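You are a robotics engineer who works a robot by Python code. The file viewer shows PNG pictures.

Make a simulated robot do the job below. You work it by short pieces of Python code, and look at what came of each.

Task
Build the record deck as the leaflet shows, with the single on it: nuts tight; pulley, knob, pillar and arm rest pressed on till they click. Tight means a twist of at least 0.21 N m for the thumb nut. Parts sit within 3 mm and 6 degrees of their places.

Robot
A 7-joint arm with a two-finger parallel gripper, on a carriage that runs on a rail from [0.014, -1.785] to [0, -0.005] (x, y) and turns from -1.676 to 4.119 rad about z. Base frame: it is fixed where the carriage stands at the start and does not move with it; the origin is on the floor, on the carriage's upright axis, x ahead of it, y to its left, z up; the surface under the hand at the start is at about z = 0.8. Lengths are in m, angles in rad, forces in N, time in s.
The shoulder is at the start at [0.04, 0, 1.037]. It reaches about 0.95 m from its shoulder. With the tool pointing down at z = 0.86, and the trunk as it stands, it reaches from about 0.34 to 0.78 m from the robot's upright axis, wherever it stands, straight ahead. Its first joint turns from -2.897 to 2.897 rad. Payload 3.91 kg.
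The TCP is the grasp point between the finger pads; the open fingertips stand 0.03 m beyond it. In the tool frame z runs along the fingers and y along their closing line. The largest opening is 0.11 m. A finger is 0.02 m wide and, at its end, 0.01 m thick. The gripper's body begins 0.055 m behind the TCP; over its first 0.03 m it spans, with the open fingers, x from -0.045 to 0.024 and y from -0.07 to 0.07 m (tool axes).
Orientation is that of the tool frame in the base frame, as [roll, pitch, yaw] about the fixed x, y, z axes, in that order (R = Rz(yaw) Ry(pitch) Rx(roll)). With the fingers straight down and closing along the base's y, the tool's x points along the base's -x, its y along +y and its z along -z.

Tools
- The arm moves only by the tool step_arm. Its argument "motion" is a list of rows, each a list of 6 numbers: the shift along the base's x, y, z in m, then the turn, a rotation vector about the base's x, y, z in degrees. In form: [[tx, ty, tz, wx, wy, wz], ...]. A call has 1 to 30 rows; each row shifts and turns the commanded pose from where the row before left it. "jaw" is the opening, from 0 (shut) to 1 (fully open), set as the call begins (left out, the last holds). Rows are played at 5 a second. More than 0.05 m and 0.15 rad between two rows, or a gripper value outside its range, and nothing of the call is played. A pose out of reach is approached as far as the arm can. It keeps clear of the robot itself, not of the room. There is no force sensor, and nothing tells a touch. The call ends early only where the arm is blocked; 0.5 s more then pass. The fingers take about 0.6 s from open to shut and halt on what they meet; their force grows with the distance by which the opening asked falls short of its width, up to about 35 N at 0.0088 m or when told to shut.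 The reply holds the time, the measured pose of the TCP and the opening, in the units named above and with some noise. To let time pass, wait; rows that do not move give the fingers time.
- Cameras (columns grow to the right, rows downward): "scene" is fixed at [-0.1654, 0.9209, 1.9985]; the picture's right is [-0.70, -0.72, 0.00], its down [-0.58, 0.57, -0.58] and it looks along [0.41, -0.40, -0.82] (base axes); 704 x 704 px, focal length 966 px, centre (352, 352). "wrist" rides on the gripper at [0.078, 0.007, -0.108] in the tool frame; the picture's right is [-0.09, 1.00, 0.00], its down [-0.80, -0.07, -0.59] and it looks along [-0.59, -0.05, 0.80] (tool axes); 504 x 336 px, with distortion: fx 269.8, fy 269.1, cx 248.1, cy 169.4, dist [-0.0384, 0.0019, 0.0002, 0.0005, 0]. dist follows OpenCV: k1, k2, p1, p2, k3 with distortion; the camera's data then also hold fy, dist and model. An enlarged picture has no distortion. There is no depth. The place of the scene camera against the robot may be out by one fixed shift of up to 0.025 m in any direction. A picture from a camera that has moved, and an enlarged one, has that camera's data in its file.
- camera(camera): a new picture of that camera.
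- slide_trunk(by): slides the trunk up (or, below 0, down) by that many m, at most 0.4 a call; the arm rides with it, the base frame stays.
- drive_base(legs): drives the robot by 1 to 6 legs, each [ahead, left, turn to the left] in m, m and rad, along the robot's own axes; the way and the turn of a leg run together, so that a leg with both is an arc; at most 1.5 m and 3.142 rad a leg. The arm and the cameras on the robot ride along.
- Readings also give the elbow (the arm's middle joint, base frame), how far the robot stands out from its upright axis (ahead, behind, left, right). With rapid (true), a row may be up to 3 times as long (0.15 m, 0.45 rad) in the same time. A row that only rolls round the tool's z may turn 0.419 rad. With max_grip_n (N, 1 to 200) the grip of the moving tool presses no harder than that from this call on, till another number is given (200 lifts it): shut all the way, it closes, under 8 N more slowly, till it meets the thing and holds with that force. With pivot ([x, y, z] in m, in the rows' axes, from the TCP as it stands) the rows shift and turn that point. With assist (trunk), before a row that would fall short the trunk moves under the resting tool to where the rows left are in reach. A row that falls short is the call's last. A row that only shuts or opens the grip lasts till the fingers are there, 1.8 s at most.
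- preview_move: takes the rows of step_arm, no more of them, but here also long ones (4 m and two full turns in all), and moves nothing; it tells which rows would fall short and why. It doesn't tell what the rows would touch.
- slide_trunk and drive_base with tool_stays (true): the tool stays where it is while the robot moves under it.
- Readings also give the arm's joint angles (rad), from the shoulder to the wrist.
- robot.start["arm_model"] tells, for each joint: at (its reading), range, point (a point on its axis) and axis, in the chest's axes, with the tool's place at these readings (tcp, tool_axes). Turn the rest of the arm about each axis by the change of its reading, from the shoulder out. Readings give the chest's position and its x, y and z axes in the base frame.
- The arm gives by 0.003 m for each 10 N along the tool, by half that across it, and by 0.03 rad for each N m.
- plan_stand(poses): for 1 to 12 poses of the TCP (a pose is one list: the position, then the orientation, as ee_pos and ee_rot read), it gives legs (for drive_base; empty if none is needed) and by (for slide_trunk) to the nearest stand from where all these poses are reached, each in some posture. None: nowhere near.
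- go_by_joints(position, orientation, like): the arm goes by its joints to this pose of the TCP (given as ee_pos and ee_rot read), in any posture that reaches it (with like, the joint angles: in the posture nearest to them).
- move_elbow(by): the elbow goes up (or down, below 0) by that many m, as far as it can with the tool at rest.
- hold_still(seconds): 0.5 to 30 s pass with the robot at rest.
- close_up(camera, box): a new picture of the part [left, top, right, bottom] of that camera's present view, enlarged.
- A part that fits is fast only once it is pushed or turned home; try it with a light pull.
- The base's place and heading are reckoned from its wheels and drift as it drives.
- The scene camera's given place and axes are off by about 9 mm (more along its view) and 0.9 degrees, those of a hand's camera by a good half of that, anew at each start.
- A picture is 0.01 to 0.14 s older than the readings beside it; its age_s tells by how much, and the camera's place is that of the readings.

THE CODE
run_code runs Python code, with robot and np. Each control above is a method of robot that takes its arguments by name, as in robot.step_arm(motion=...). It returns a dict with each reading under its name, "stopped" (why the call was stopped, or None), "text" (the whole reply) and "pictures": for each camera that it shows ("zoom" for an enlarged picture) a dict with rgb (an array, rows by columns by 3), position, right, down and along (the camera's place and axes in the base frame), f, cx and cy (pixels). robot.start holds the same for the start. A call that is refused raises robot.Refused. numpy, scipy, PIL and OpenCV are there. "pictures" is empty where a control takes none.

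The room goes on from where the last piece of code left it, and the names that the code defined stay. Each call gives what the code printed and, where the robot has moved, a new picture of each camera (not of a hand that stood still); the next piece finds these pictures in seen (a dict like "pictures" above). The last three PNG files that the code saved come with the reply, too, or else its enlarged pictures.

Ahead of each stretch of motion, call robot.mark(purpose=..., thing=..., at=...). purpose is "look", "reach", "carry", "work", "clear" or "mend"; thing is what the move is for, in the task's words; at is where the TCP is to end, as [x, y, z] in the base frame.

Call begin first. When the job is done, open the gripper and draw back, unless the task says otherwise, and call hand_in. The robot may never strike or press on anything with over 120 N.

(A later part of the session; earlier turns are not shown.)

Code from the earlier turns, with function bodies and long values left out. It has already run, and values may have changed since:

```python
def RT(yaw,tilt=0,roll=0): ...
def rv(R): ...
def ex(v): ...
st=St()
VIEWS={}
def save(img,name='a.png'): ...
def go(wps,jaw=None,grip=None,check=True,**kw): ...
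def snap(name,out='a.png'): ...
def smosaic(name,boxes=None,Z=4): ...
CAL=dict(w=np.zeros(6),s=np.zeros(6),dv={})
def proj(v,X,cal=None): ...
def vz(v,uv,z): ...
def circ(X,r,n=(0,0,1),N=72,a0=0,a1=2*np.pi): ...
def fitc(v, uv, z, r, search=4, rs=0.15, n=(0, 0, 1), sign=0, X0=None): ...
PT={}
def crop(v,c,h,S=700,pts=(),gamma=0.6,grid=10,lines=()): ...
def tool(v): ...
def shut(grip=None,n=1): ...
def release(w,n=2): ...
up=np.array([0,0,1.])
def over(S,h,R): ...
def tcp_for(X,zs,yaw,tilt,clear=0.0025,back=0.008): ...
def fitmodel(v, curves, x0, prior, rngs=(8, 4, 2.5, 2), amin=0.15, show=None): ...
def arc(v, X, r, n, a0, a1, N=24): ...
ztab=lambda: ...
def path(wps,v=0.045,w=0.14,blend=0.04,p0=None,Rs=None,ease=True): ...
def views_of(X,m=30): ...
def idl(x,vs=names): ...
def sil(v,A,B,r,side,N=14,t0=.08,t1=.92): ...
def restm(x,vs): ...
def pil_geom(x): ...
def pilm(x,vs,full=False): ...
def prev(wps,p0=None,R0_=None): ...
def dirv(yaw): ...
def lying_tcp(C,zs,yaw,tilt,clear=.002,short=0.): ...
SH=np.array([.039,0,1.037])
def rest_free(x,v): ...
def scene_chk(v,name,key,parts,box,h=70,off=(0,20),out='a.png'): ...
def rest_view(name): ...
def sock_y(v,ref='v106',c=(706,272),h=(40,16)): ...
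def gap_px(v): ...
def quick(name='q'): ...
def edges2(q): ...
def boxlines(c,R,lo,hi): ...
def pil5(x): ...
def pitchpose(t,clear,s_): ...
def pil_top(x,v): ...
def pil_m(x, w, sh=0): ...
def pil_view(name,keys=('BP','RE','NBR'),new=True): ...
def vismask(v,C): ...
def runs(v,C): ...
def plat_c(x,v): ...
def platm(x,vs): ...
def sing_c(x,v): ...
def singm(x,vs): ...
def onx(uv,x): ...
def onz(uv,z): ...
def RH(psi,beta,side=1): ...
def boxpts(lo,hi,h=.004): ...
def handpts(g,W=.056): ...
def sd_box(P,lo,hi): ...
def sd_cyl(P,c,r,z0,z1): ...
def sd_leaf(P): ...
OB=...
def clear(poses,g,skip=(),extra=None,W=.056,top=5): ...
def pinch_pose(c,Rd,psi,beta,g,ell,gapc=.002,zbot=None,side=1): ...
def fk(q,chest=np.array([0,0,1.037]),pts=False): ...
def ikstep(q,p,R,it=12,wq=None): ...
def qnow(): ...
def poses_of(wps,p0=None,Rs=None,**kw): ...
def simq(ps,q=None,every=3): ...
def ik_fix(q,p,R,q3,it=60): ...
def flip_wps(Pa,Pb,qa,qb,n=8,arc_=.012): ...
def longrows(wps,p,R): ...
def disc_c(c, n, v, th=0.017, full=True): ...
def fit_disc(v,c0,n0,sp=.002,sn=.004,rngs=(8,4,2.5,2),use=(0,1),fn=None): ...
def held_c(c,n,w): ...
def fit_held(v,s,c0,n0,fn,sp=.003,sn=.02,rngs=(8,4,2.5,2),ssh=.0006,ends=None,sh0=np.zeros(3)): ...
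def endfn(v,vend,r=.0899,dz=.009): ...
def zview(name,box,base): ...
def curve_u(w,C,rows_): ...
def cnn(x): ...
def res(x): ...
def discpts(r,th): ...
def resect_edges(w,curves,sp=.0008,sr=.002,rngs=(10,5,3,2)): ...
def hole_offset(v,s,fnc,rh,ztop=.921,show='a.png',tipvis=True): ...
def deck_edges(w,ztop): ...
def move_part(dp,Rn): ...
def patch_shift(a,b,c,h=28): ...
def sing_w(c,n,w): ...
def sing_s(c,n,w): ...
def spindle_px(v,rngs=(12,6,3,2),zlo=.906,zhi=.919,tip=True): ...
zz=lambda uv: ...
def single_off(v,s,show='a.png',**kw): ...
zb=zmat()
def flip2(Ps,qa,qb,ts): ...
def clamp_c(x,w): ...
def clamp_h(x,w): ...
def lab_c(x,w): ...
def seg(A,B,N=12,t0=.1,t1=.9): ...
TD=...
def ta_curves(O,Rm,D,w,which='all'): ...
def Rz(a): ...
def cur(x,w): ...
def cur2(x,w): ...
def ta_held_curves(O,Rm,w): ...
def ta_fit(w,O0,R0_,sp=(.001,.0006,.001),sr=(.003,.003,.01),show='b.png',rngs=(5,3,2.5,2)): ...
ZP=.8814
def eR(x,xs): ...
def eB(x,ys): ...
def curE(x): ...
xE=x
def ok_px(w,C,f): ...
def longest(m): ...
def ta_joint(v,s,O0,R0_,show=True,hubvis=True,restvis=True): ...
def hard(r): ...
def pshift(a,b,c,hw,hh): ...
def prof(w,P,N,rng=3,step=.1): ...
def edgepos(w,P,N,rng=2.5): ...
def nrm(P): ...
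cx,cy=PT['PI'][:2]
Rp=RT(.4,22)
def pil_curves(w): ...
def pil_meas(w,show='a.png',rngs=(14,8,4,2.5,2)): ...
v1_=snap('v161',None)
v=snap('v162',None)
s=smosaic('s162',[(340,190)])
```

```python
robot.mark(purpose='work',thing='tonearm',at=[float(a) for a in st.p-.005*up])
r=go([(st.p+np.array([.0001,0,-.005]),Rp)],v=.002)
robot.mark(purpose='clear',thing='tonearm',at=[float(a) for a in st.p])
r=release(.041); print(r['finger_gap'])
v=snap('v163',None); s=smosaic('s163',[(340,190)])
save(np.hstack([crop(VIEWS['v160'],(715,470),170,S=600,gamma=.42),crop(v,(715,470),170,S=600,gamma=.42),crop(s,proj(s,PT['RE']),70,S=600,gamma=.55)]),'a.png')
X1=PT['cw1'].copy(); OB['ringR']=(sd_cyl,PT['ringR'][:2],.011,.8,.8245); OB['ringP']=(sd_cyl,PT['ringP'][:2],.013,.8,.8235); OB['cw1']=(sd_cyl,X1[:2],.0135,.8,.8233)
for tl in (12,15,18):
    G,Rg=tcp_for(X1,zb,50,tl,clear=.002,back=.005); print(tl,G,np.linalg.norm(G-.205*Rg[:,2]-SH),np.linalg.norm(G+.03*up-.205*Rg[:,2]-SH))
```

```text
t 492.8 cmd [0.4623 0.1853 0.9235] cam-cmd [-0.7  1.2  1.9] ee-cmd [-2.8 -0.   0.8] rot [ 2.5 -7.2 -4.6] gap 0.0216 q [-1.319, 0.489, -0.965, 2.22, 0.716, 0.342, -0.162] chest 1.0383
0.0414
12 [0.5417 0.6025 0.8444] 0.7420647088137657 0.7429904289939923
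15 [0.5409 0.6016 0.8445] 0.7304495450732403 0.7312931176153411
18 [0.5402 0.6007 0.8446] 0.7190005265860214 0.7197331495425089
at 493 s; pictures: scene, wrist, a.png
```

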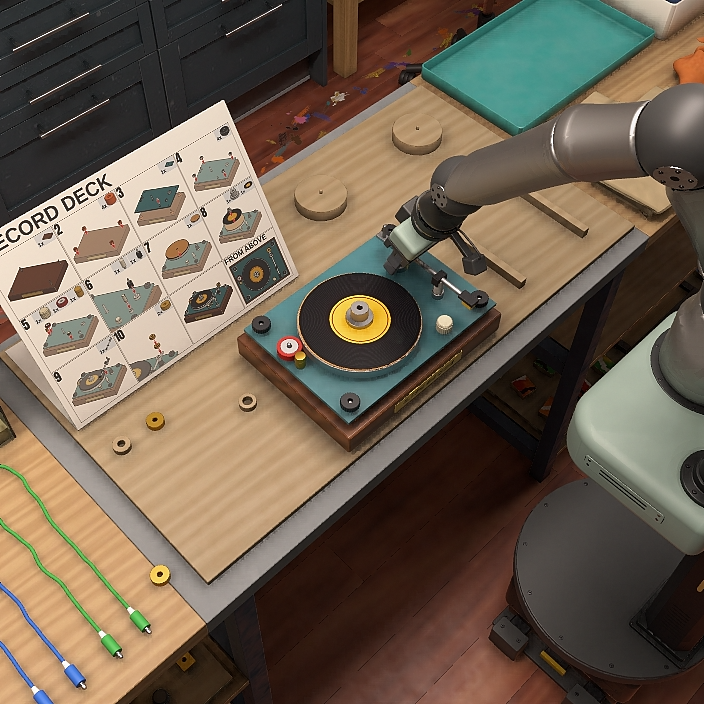

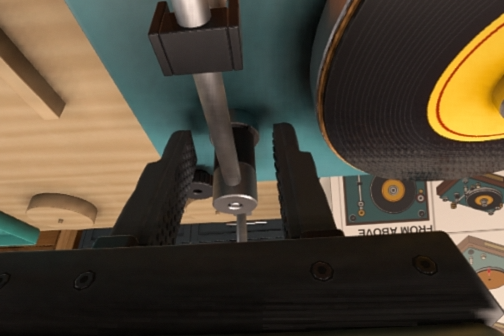

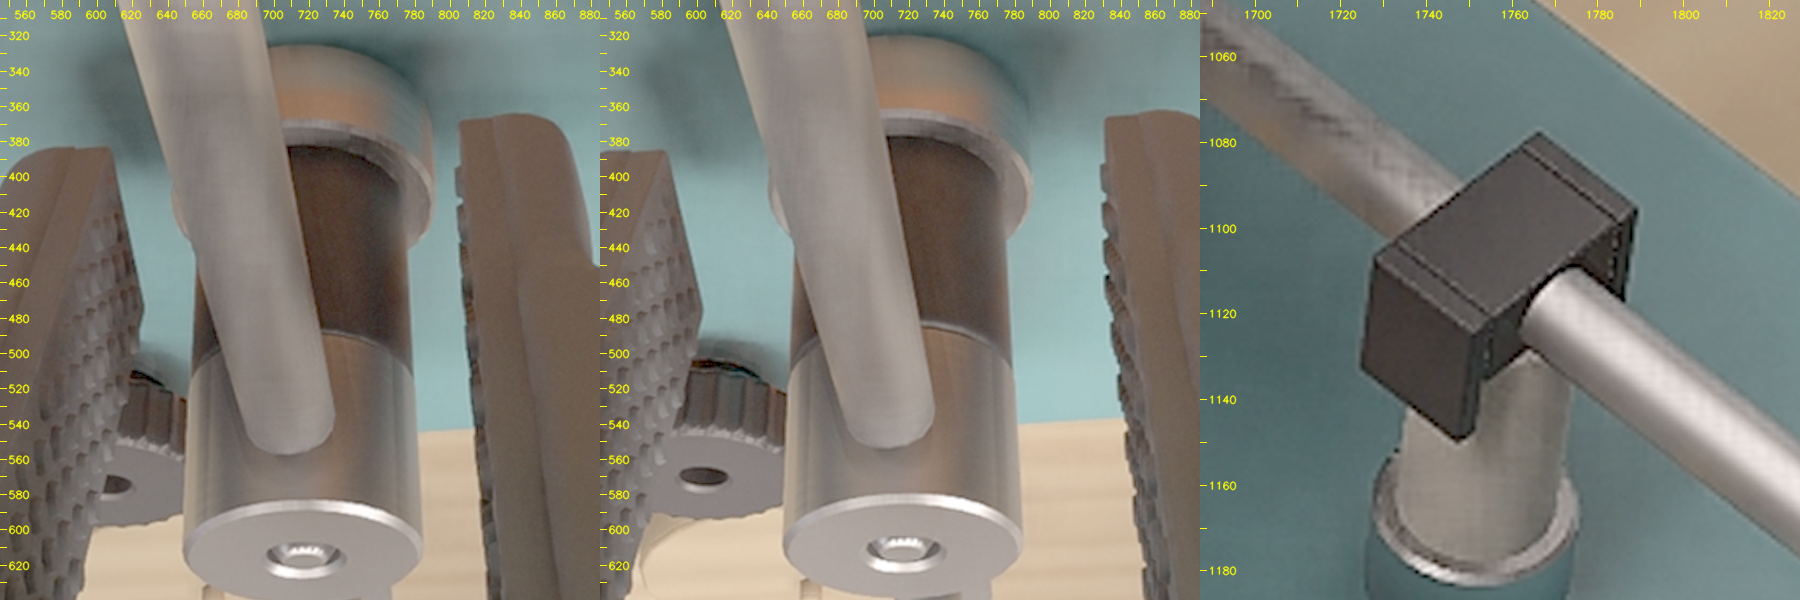

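```python
G,Rg=tcp_for(X1,zb,50,15,clear=.002,back=.004); Pl=G-.028*Rg[:,2]
W=[(st.p+np.array([-.008,0,.066]),RT(0,18)),(np.array([.49,.42,.985]),RT(32,15)),(Pl-.05*Rg[:,2],Rg),(Pl,Rg,.02)]
ps=poses_of(W,blend=.03); print(len(ps)); print(clear(ps,.041,top=8)); print(clear(ps[2:],.041,top=8)); print(clear([(G,Rg)],.041,top=6)); simq(ps)
print(robot.preview_move(motion=path(W,blend=.03))['text'])
```

```text
15
f-/pillar 9.4@0, f+/pillar 9.6@0, f-/ta_tube 16.5@0, f+/ta_tube 16.5@0, f-/ta_tail 17.4@0, f+/ta_tail 17.6@0, f+/platter 17.6@0, f-/cw1 22.4@14
f-/cw1 22.4@12, f+/cw1 22.4@12, f+/board 28.9@12, f-/board 28.9@12, f-/pillar 31.7@0, f+/clamp 32.2@1, f-/ta_tube 37.9@0, f+/ringR 38.2@12
f+/board 1.9, f-/board 1.9, f-/cw1 7.0, f+/cw1 7.0, f+/table 13.6, f-/table 13.6
0 [0.459 0.185 0.947] [-1.39  0.47 -1.07  2.19  0.64  0.45 -0.11] dq 0.11 err 0.0 elbow [0.11 0.18 1.37]
3 [0.469 0.285 0.988] [-1.44  0.53 -1.03  1.93  0.58  0.7  -0.1 ] dq 0.10 err 0.0 elbow [0.1  0.2  1.35]
6 [0.49  0.415 0.983] [-1.32  0.71 -0.83  1.57  0.62  0.86 -0.22] dq 0.13 err 0.0 elbow [0.13 0.25 1.31]
9 [0.516 0.536 0.94 ] [-1.18  0.99 -0.69  1.09  0.66  0.99 -0.27] dq 0.18 err 0.0 elbow [0.19 0.3  1.22]
12 [0.534 0.593 0.886] [-1.08  1.22 -0.64  0.71  0.68  1.08 -0.23] dq 0.04 err 0.0 elbow [0.23 0.31 1.14]
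14 [0.536 0.596 0.872] [-1.07  1.26 -0.64  0.68  0.68  1.07 -0.22] dq 0.01 err 0.0 elbow [0.24 0.31 1.13]
every row is in reach
at 493 s; pictures: scene, wrist
```

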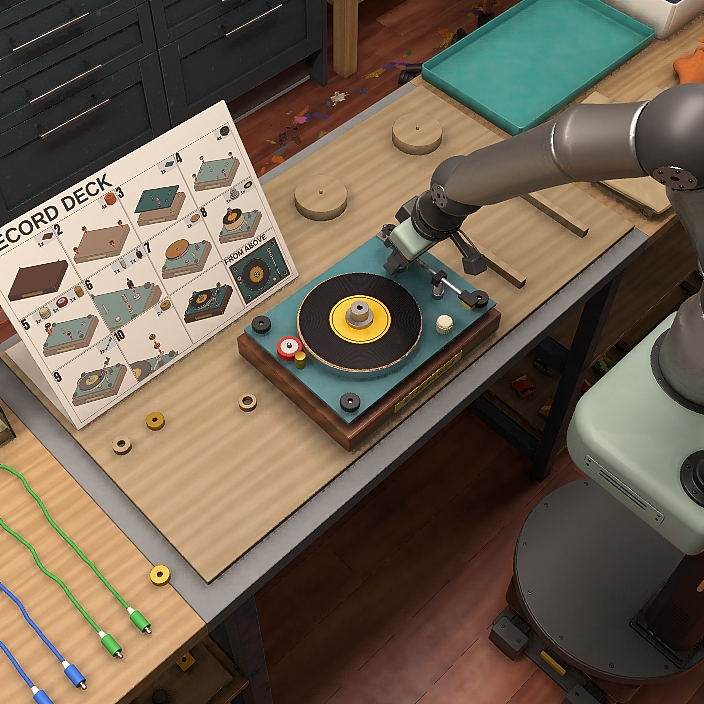

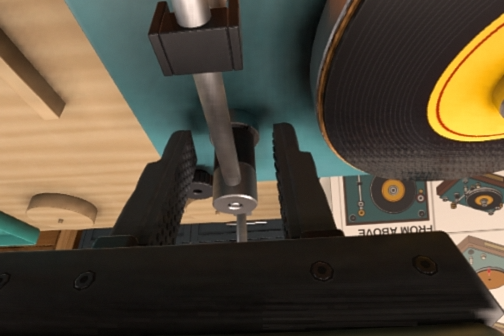

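```python
W[0]=(W[0][0],W[0][1],.028)
robot.mark(purpose='reach',thing='counterweight',at=[float(a) for a in G])
r=go(W,blend=.025)
v=snap('v164'); s=smosaic('s164',[(340,190),(275,215)])
save(crop(s,proj(s,np.array([.44,.1855,.915])),240,S=1000,gamma=.55),'b.png')
```

```text
t 497.0 cmd [0.5361 0.5958 0.8716] cam-cmd [-2.1  0.2  0.2] ee-cmd [-3.5  0.9  1. ] rot [  7.5  -0.3 -10.5] gap 0.0414 q [-1.075, 1.241, -0.618, 0.703, 0.665, 1.054, -0.208] chest 1.0356
at 497 s; pictures: scene, wrist, a.png, b.png
```

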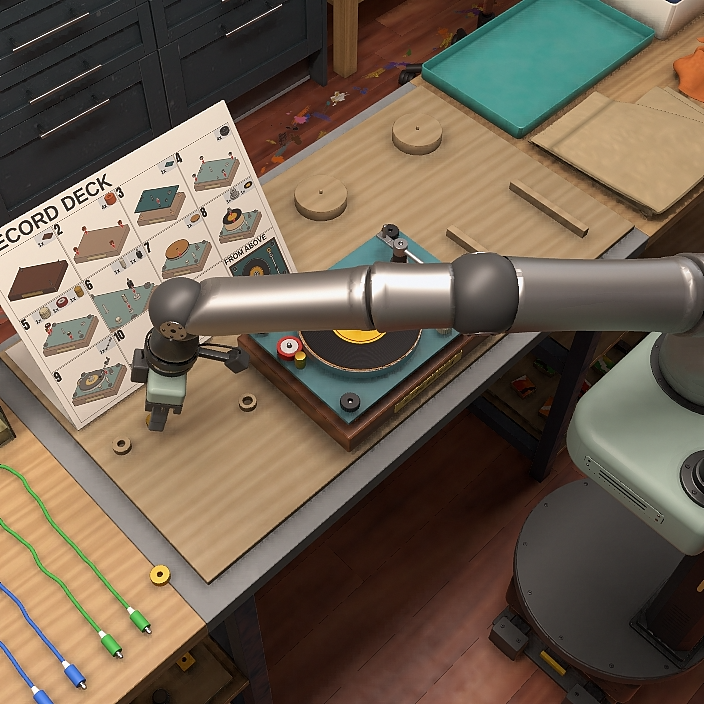

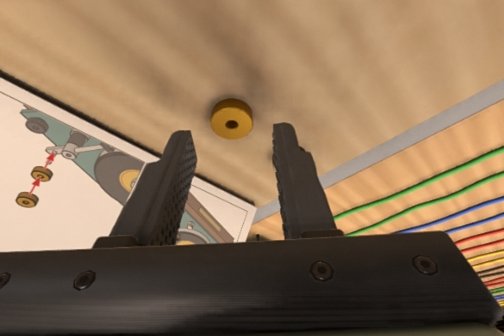

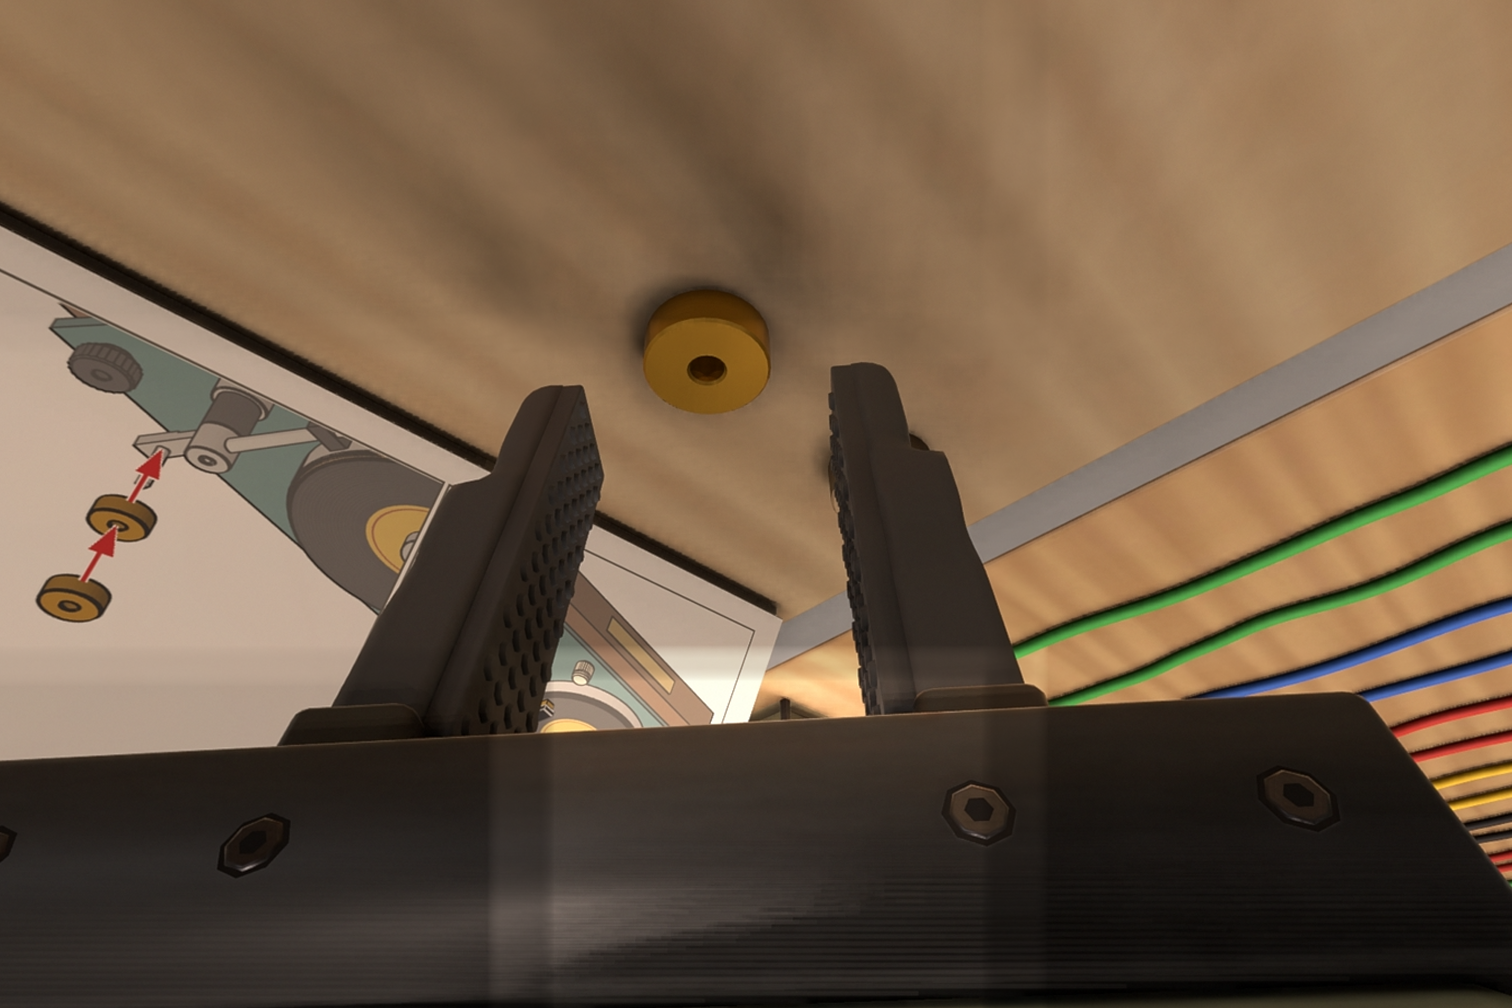

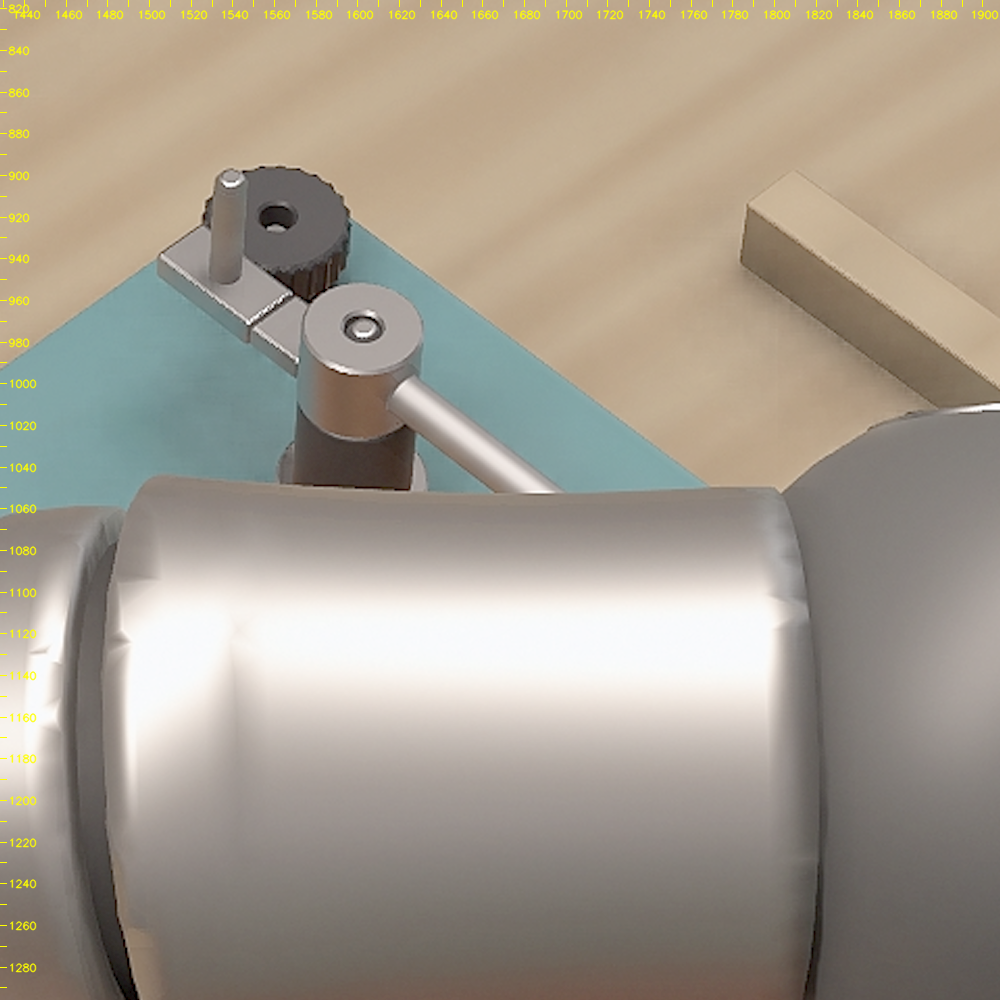

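```python
def cw_c(w,c,h,r,ro,n=up,side=True):
    out=[arc(w,c+h*n,r-.0005,n,95,265,24),arc(w,c,r-.0002,n,-60,60,20),arc(w,c+h*n,ro,n,-80,80,16)]
    if side: out+=[sil(w,c,c+h*n,r,k,N=6,t0=.2,t1=.8) for k in(1,-1)]
    return out
s0=VIEWS['s0']
for nm,X,z0 in (('cw1',PT['cw1'],zb),('cw2',PT['cw2'],ztab())):
    x0=np.array([X[0],X[1],.010,.013,.004])
    x=fitmodel(s0,lambda x:cw_c(s0,np.r_[x[:2],z0],*x[2:]),x0,lambda x:(x-x0)/np.array([.002,.002,.001,.001,.001]),rngs=(4,2.5,2,1.5),amin=.08); print(nm,np.round(x,4))
x0=np.array([X1[0],X1[1],.010,.013,.004])
x=fitmodel(v,lambda x:cw_c(v,np.r_[x[:2],zb],*x[2:]),x0,lambda x:(x-x0)/np.array([.003,.003,.001,.001,.001]),rngs=(10,6,3,2,2),amin=.08); print(np.round(x,4)); xw=x
f=fitc(s,None,None,.0019,X0=[cx+.034,cy,.945],search=5,rs=.15); hb=fitc(s,None,None,.0105,X0=[cx,cy,.932],search=4,rs=.03)
print('tip px',f['uv'],'pred',proj(s,np.array([cx+.034,cy,.945])),'hub shift',hb['uv']-proj(s,np.array([cx,cy,.932])), 'tip ray',[np.round(vz(s,f['uv']-(.2,.4),z),4) for z in(.944,.945,.946)])
save(np.hstack([crop(v,(706,350),90,S=600,lines=[proj(v,c) for c in cw_c(v,np.r_[x[:2],zb],*x[2:])],gamma=.5),crop(s,(1560,940),65,S=600,pts=[f['uv']],gamma=.6)]),'a.png')
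p,R=tool(v); print(p-st.p)
```

```text
edge med px 0.23 inl 1.0 sd [0.09 0.05 0.25 0.07 0.09]
cw1 [0.5452 0.6059 0.0098 0.0131 0.0041]
edge med px 0.05 inl 0.88 sd [0.09 0.05 0.36 0.07 0.08]
cw2 [0.359  0.7411 0.0101 0.0128 0.004 ]
edge med px 0.23 inl 0.9 sd [0.05 0.05 0.12 0.05 0.05]
[0.5451 0.6053 0.0096 0.013  0.004 ]
tip px [1539.2997  901.0229] pred [1538.8826  899.4173] hub shift [-1.0263  0.9617] tip ray [array([0.5097, 0.185 , 0.944 ]), array([0.5091, 0.1857, 0.945 ]), array([0.5084, 0.1864, 0.946 ])]
[-0.0021  0.0002  0.0002]
at 497 s; pictures: a.png
```

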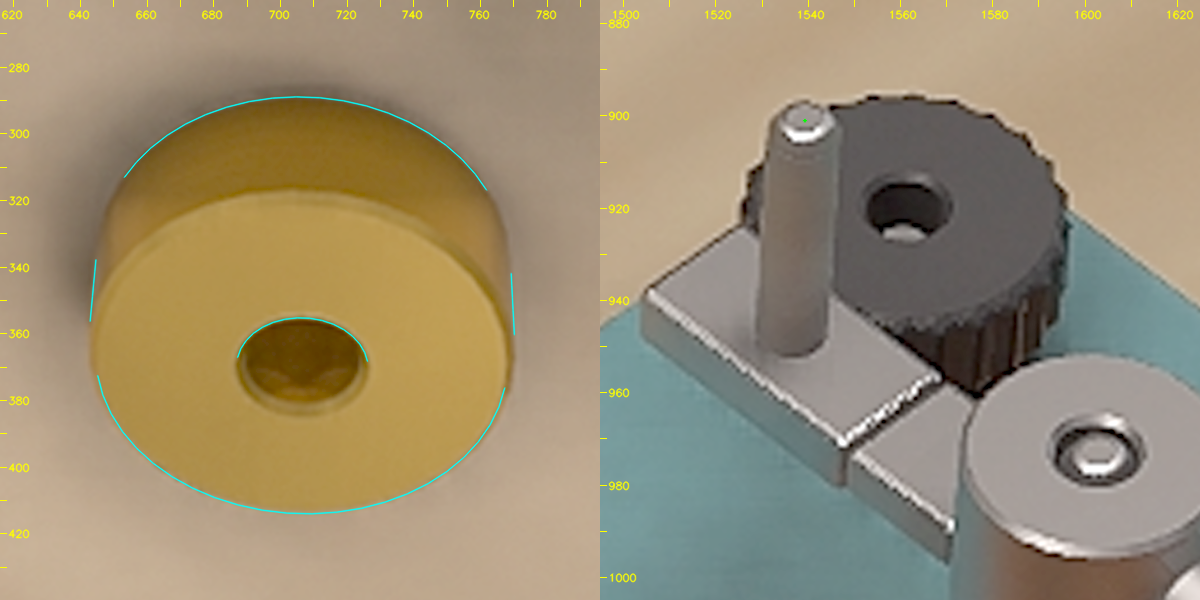

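```python
e=p-st.p
G,Rg=tcp_for(np.r_[xw[:2],0],zb,50,15,clear=.0017,back=.004); G=G-Rg@np.array([0,-.0003,0])
r=go([(G-.8*e,Rg)],v=.012)
r=shut(25)
v=snap('v165')
```

```text
t 498.4 cmd [0.5426 0.6007 0.8441] cam-cmd [-3.3  0.1 -0.6] ee-cmd [-3.3  0.1 -0.5] rot [ 8.5  0.3 -9.6] gap 0.0414 q [-1.049, 1.311, -0.604, 0.627, 0.661, 1.047, -0.19] chest 1.0357
t 499.1 cmd [0.5426 0.6007 0.8441] cam-cmd [-3.3  0.1 -0.7] ee-cmd [-3.3  0.1 -0.6] rot [  7.5   0.5 -10. ] gap 0.0247 q [-1.049, 1.311, -0.606, 0.627, 0.661, 1.047, -0.188] chest 1.0356
at 499 s; pictures: scene, wrist, a.png
```

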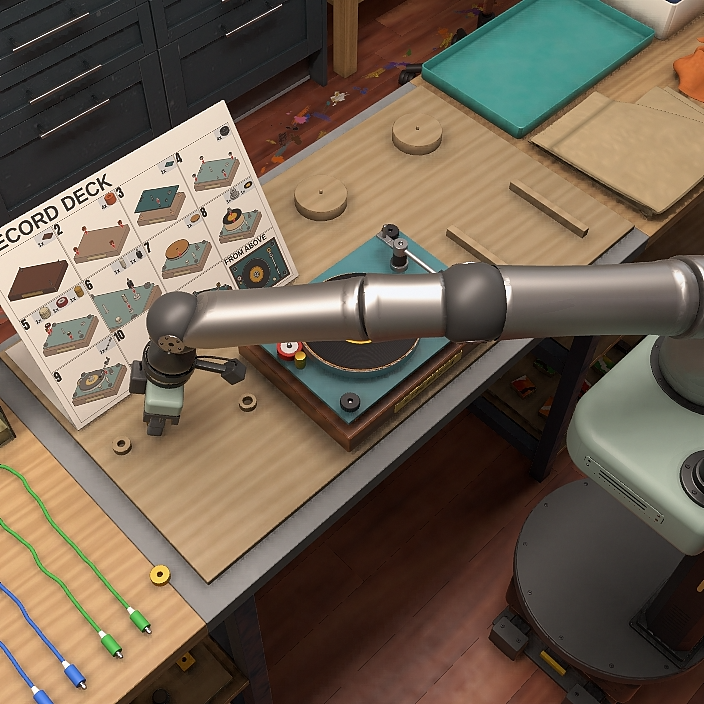

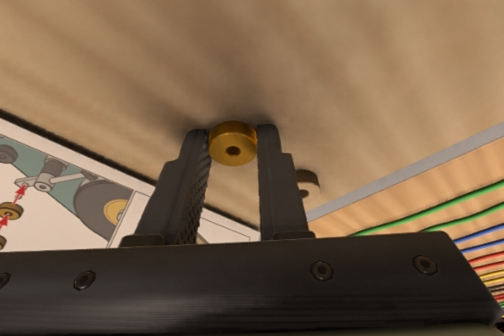

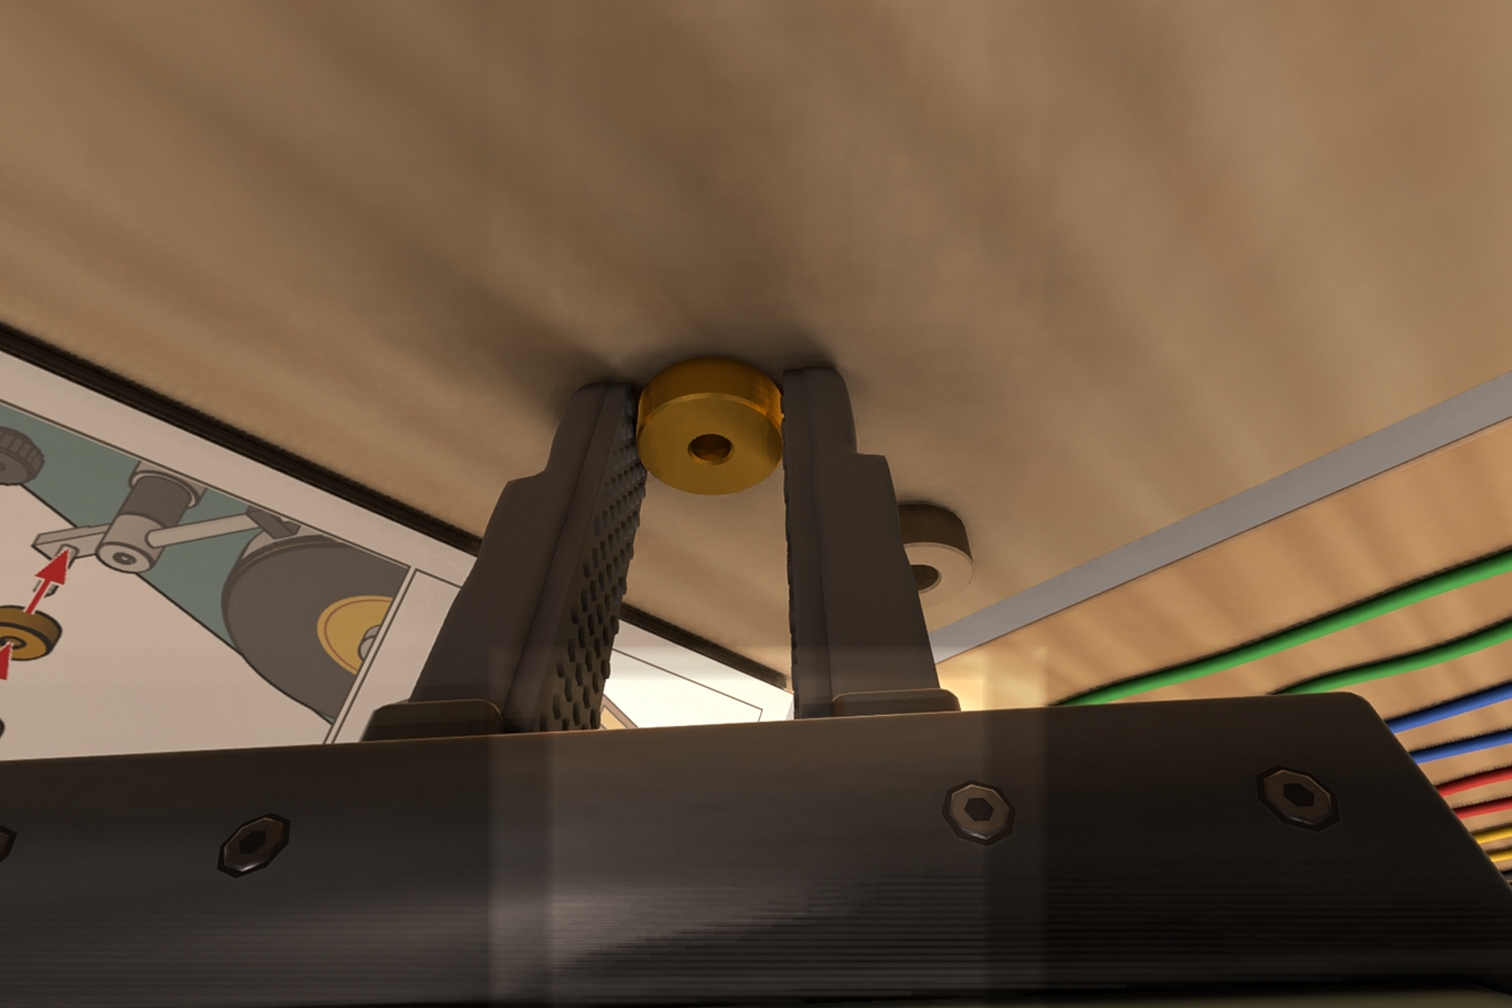

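```python
def cw_h(w,c,n=up):
    h=.0098; return [arc(w,c+h*n,.0125,n,120,240,24),arc(w,c,.0128,n,-50,50,20),arc(w,c+h*n,.004,n,-85,85,16)]
def cw_inhand(w,X,z0,sxy=.0008,sz=.0006):
    x0=np.array([X[0],X[1],z0]); p,R=tool(w)
    x=fitmodel(w,lambda x:cw_h(w,x),x0,lambda x:hard((x-x0)/np.array([sxy,sxy,sz])*4),rngs=(10,6,3,2,2),amin=.08); print('moved',np.round((x-x0)*1e3,2))
    st.HB=R.T@(x-p); st.n=R.T@up; st.H=st.HB+.0098*st.n; print(st.HB,st.n)
    save(crop(w,(708,430),90,S=600,lines=[proj(w,c) for c in cw_h(w,x)],gamma=.5),'a.png')
cw_inhand(v,xw,zb); vh=v
TP=np.array([.5095,.1853,.9443])
def level(R,n):
    a=np.cross(R@n,up); return ex(a)@R
Rt=level(RT(0.3,15),st.n); print(np.degrees(rv(Rt@RT(0,15).T)))
Pt=over(TP,.005,Rt); print(Pt)
W=[(st.p+np.array([-.006,-.008,.07]),st.R),(np.array([.515,.50,.99]),RT(40,15)),(Pt+np.array([0,.02,.022]),Rt),(Pt,Rt,.012)]
ps=poses_of(W); print(len(ps))
part=np.vstack([circ(st.HB,.013,st.n),circ(st.HB,.004,st.n),circ(st.H,.013,st.n)])
print(clear(ps[1:],.025,skip=('cw1',),extra=part,top=8)); print(clear([(over(TP,-.024,Rt),Rt)],.036,top=8)); simq(ps)
```

```text
edge med px 0.25 inl 0.98 sd [0.1  0.09 0.13]
moved [-0.67  0.82 -0.46]
[ 0.0009 -0.0005  0.0315] [-0.264   0.0053 -0.9645]
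[ 0.304  -0.3082  0.3   ]
[0.5021 0.1856 0.9799]
16
part/ta_pin 4.4@14, f-/ta_pin 11.9@14, f+/ta_pin 12.7@14, part/pillar 20.0@14, f-/pillar 24.5@14, f+/pillar 24.8@14, part/ta_tail 28.3@14, f-/ta_tail 30.3@14
f-/ta_tail 12.6, f+/ta_tail 13.4, f-/ta_pin 14.5, f+/ta_pin 15.4, f-/pillar 16.4, f+/pillar 16.7, f-/NBR 27.9, f-/sockP 34.1
0 [0.541 0.598 0.867] [-1.05  1.28 -0.61  0.63  0.65  1.08 -0.2 ] dq 0.04 err 0.0 elbow [0.25 0.31 1.12]
3 [0.522 0.53  0.965] [-1.16  0.95 -0.68  1.07  0.62  1.03 -0.23] dq 0.17 err 0.0 elbow [0.19 0.29 1.23]
6 [0.511 0.411 0.994] [-1.26  0.72 -0.81  1.5   0.59  0.9  -0.16] dq 0.13 err 0.0 elbow [0.15 0.25 1.31]
9 [0.506 0.285 0.999] [-1.3   0.57 -0.96  1.8   0.56  0.79 -0.06] dq 0.09 err 0.0 elbow [0.13 0.21 1.34]
12 [0.502 0.199 0.994] [-1.29  0.51 -1.06  1.95  0.54  0.73 -0.03] dq 0.02 err 0.0 elbow [0.13 0.18 1.36]
15 [0.502 0.186 0.98 ] [-1.25  0.51 -1.03  1.98  0.57  0.69 -0.08] dq 0.01 err 0.0 elbow [0.13 0.18 1.36]
at 499 s; pictures: a.png
```

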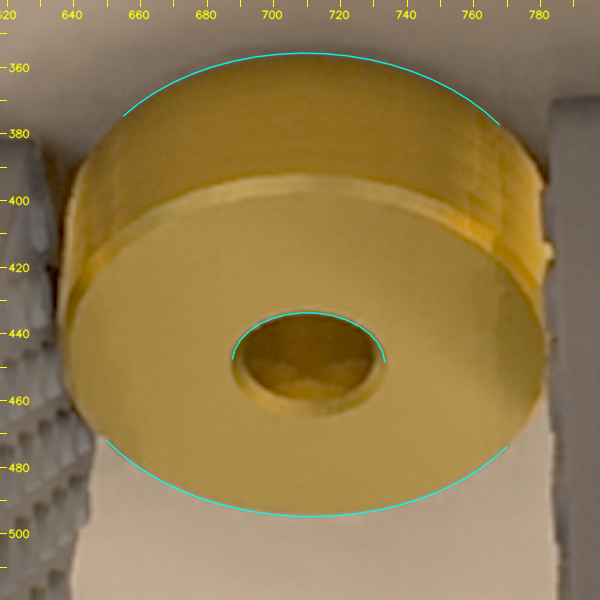

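```python
Pt=Pt+np.array([.0015,0,0]); W[2]=(Pt+np.array([0,.02,.022]),Rt); W[3]=(Pt,Rt,.012)
robot.mark(purpose='carry',thing='counterweight',at=[float(a) for a in over(TP,-.024,Rt)])
r=go(W)
v=snap('v166'); s=smosaic('s166',[(320,170)])
save(crop(s,proj(s,TP),110,S=900,gamma=.55),'b.png')
```

```text
t 502.7 cmd [0.5036 0.1856 0.9799] cam-cmd [-1.3 -0.   0. ] ee-cmd [-1.2  0.8 -1.2] rot [  0.2  -4.  -11.2] gap 0.0251 q [-1.274, 0.527, -1.065, 1.983, 0.602, 0.695, -0.093] chest 1.0359
at 503 s; pictures: scene, wrist, a.png, b.png
```

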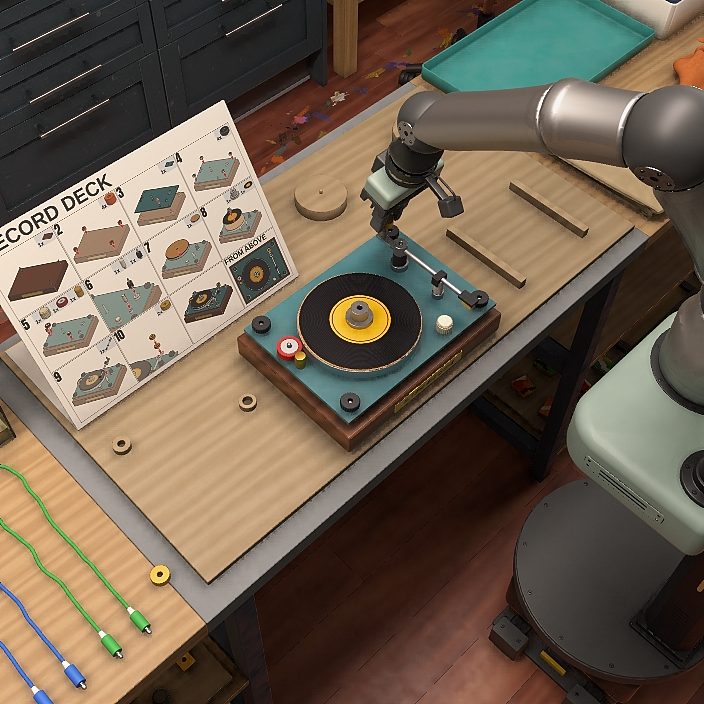

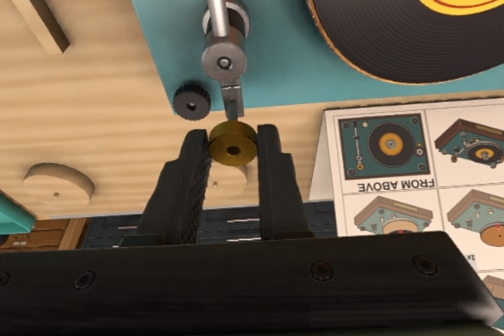

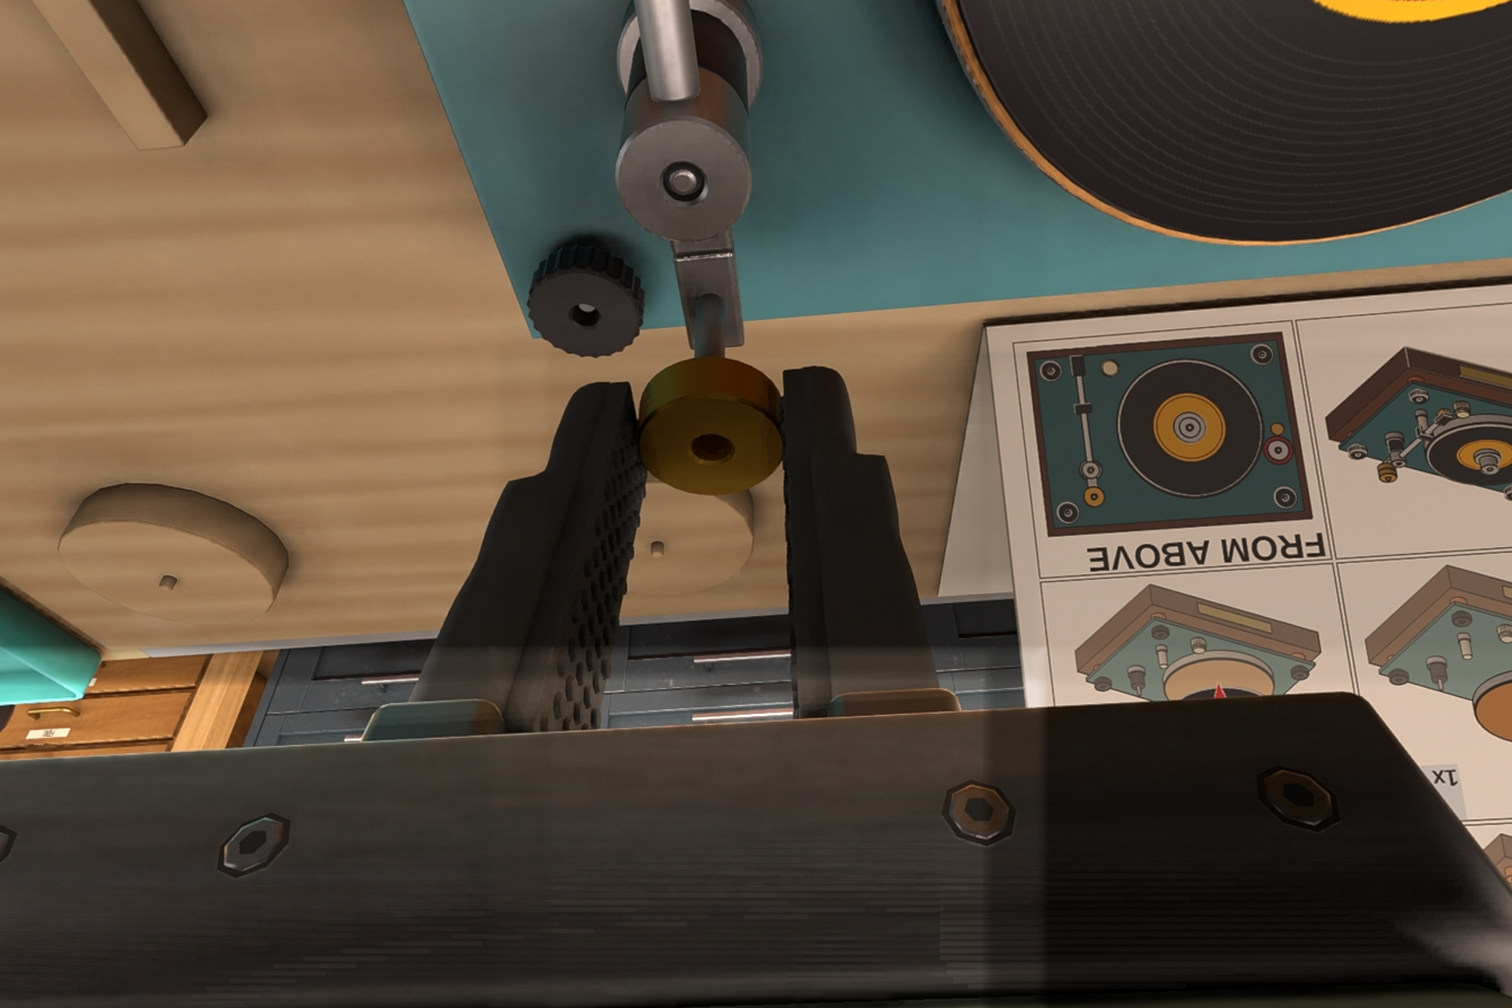

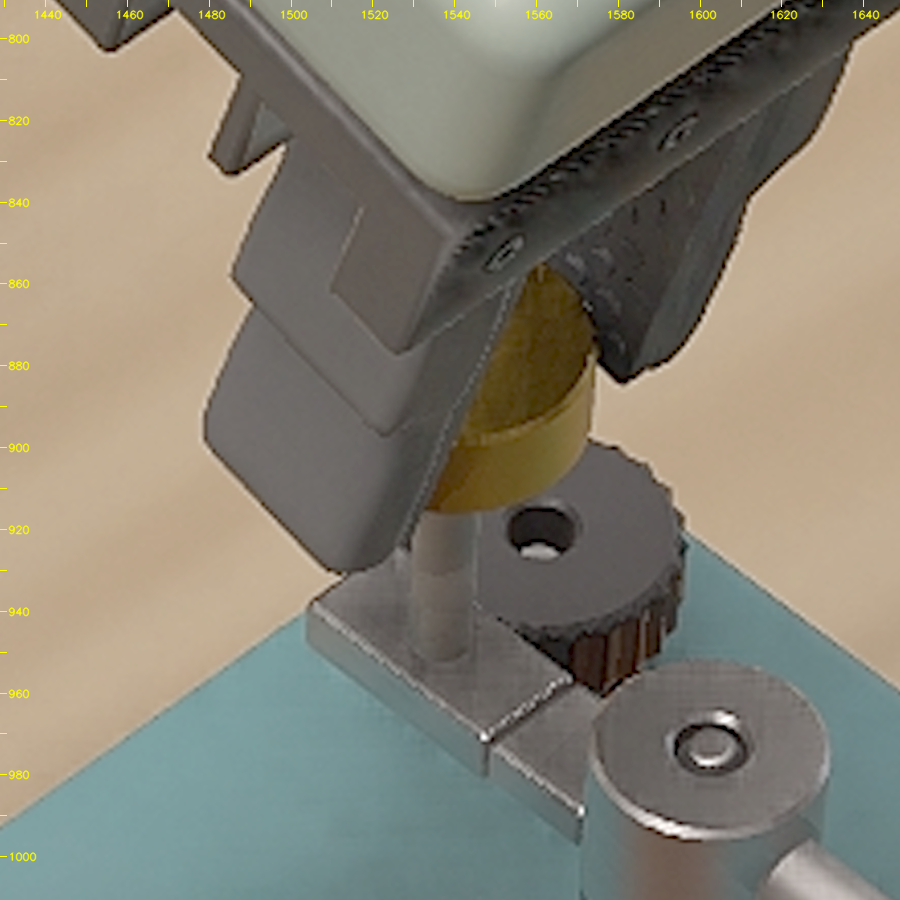

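```python
TAp=dict(x=np.array([cx,cy,0.,0.,0.]))  # hub x,y, yaw, tilt x,y
def ta_frame(t): return np.array([t[0],t[1],.914]), ex(np.array([t[3],t[4],0]))@Rz(np.pi+t[2])
def cw_joint(v,s,stip,zlo=.008,zhi=.020,zhs=.018,xi=None,show='a.png',rngs=(8,5,3,2,2),extra=None,sarc=(-5,75)):
    nm=v['name']; CAL['dv'].pop(nm,None); t0=TAp['x']
    def parts(x):
        CAL['dv'][nm]=x[:6]; p,R=tool(v); O,Rm=ta_frame(t0+x[9:14]); return p+R@(st.HB+x[6:9]),R@st.n,O,Rm
    def cur(x):
        B,n,O,Rm=parts(x); T=lambda a,b,c:O+Rm@np.array([a,b,c]); m=Rm[:,2]; sh=x[14]*np.array(s['right'])+x[15]*np.array(s['down']); td=.034+x[16]
        out=[(v,c) for c in cw_h(v,B,n)]
        out+=[(v,arc(v,T(0,0,.018),.0104,m,100,260,24)),(v,arc(v,T(0,0,.018),.004,m,-80,80,14))]
        for k in(1,-1):
            out.append((v,sil(v,T(0,0,.003),T(0,0,.016),.0109,k,N=8)))
            if zhi>zlo:
                out.append((v,sil(v,T(-td,0,zlo),T(-td,0,zhi),.003,k,N=10))); out.append((s,sil(s,T(-td,0,zlo)+sh,T(-td,0,zhs)+sh,.003,k,N=8)))
            out.append((stip,sil(stip,T(-td,0,.018)+sh,T(-td,0,.028)+sh,.003,k,N=8)))
        out.append((stip,arc(stip,T(-td,0,.0305+x[17])+sh,.002,m,120,240,8)))
        out+=[(v,eR(xE+np.array([.0003,0,0]),np.linspace(.47,.525,14))),(v,eB(xE-np.array([0,0,.0002]),np.linspace(.205,.26,14))),(v,arc(v,PT['NBR'],.0038,up,-80,80,8))]
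        out+=[(s,arc(s,T(0,0,.018)+sh,.0105,m,110,250,20)),(s,arc(s,PT['NBR']+sh,.0038,up,-80,80,8))]
        a,b=arc(s,B+sh,.0128,n,*sarc,14),arc(s,B+sh,.0128,n,-sarc[1],-sarc[0],14); out.append((s,a if proj(s,a)[:,0].mean()>proj(s,b)[:,0].mean() else b))
        a,b=[sil(s,B+sh,B+sh+.0098*n,.013,k,N=8,t0=.1,t1=.7) for k in(1,-1)]; out.append((s,a if proj(s,a)[0,0]>proj(s,b)[0,0] else b))
        return out
    sg=np.r_[[.0008]*3,[.002]*3,[.0003]*3,.0004,.0004,.004,.008,.004,.0003,.0003,.0002,.0005]
    x=fitmodel(None,cur,np.zeros(18) if xi is None else xi,lambda x:hard(x/sg*2),rngs=rngs,amin=.07); print(np.round(x*1e3,2))
    B,n,O,Rm=parts(x); tip=O+Rm@np.array([-.034-x[16],0,.0305+x[17]]); d=B-tip; dl=d-(d@Rm[:,2])*Rm[:,2]
    print('tip',np.round(tip,4),'weight-tip',np.round(d*1e3,2),'off axis',np.round(dl*1e3,2),'n',np.round(np.degrees(n[:2]),2),'pin',np.round(np.degrees(Rm[:2,2]),2))
    if show:
        L=cur(x); g=lambda ww:[proj(ww,c) for w,c in L if w is ww]
        save(np.hstack([crop(v,(680,330),200,S=750,lines=g(v),gamma=.45),crop(s,(1565,935),80,S=750,lines=g(s),gamma=.55)]),show)
    return x,d,dl
st164=VIEWS['s164']
xc,d,dl=cw_joint(v,s,st164)
```

```text
edge med px 0.3 inl 0.76 sd [0.19 0.2  0.2  0.88 0.79 0.97 0.06 0.04 0.1  0.09 0.09 1.41 3.1  1.96 0.1  0.08 0.08 0.15]
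[-0.28  0.58  0.23  1.37  0.11  1.92 -0.09  0.01  0.09  0.12  0.32 -1.88 -0.36 -1.05  0.28 -0.11 -0.08 -0.02]
tip [0.5095 0.1856 0.9445] weight-tip [0.1  0.53 4.99] off axis [ 0.11  0.53 -0.  ] n [-0.22 -0.09] pin [-0.06  0.02]
at 503 s; pictures: a.png
```

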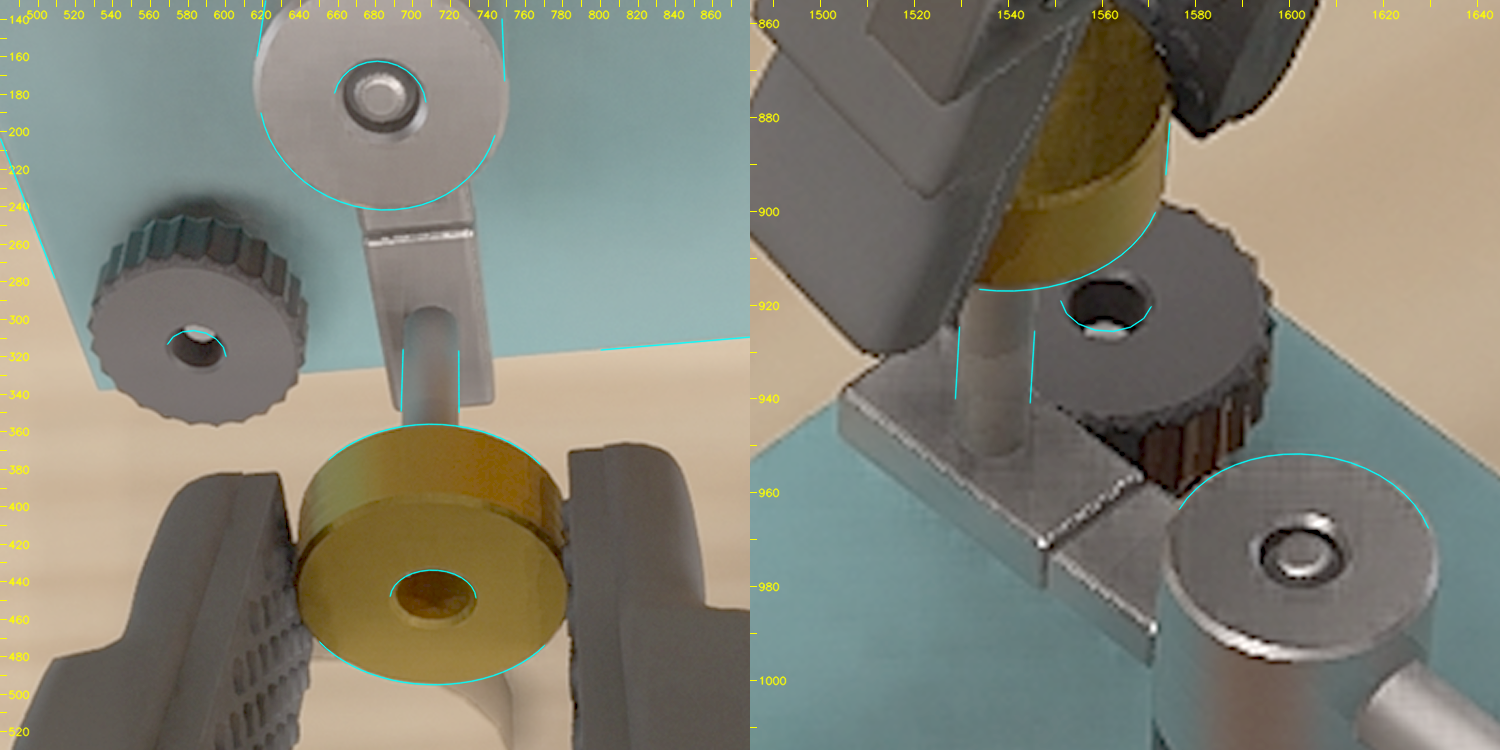

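```python
r=go([(st.p+np.array([0,-.0003,-.0037]),Rt)],v=.004)
v=snap('v167',None); s=smosaic('s167',[(320,170)])
xi=xc.copy(); xi[:6]*=.5
xc2,d,dl=cw_joint(v,s,st164,zhi=.017,zhs=.015,xi=xi)
```

```text
t 503.4 cmd [0.5036 0.1853 0.9762] cam-cmd [-2.7  1.3 -0.6] ee-cmd [-2.4  0.5 -1.5] rot [-1.1 -3.3 -9.6] gap 0.0251 q [-1.267, 0.531, -1.056, 1.99, 0.607, 0.684, -0.099] chest 1.0359
edge med px 0.29 inl 0.8 sd [0.2  0.19 0.22 0.8  0.82 0.88 0.06 0.04 0.11 0.09 0.08 1.4  3.07 1.91 0.08 0.09 0.09 0.16]
[ 0.64 -0.57  0.7   0.35 -0.58  1.37 -0.16  0.03  0.18  0.02  0.51 -2.54 -2.71 -0.78  0.16 -0.33 -0.16 -0.03]
tip [0.5094 0.1859 0.9445] weight-tip [-0.11  0.02  1.12] off axis [-0.11  0.02 -0.  ] n [-0.22  0.05] pin [-0.04  0.16]
at 503 s; pictures: scene, wrist, a.png
```

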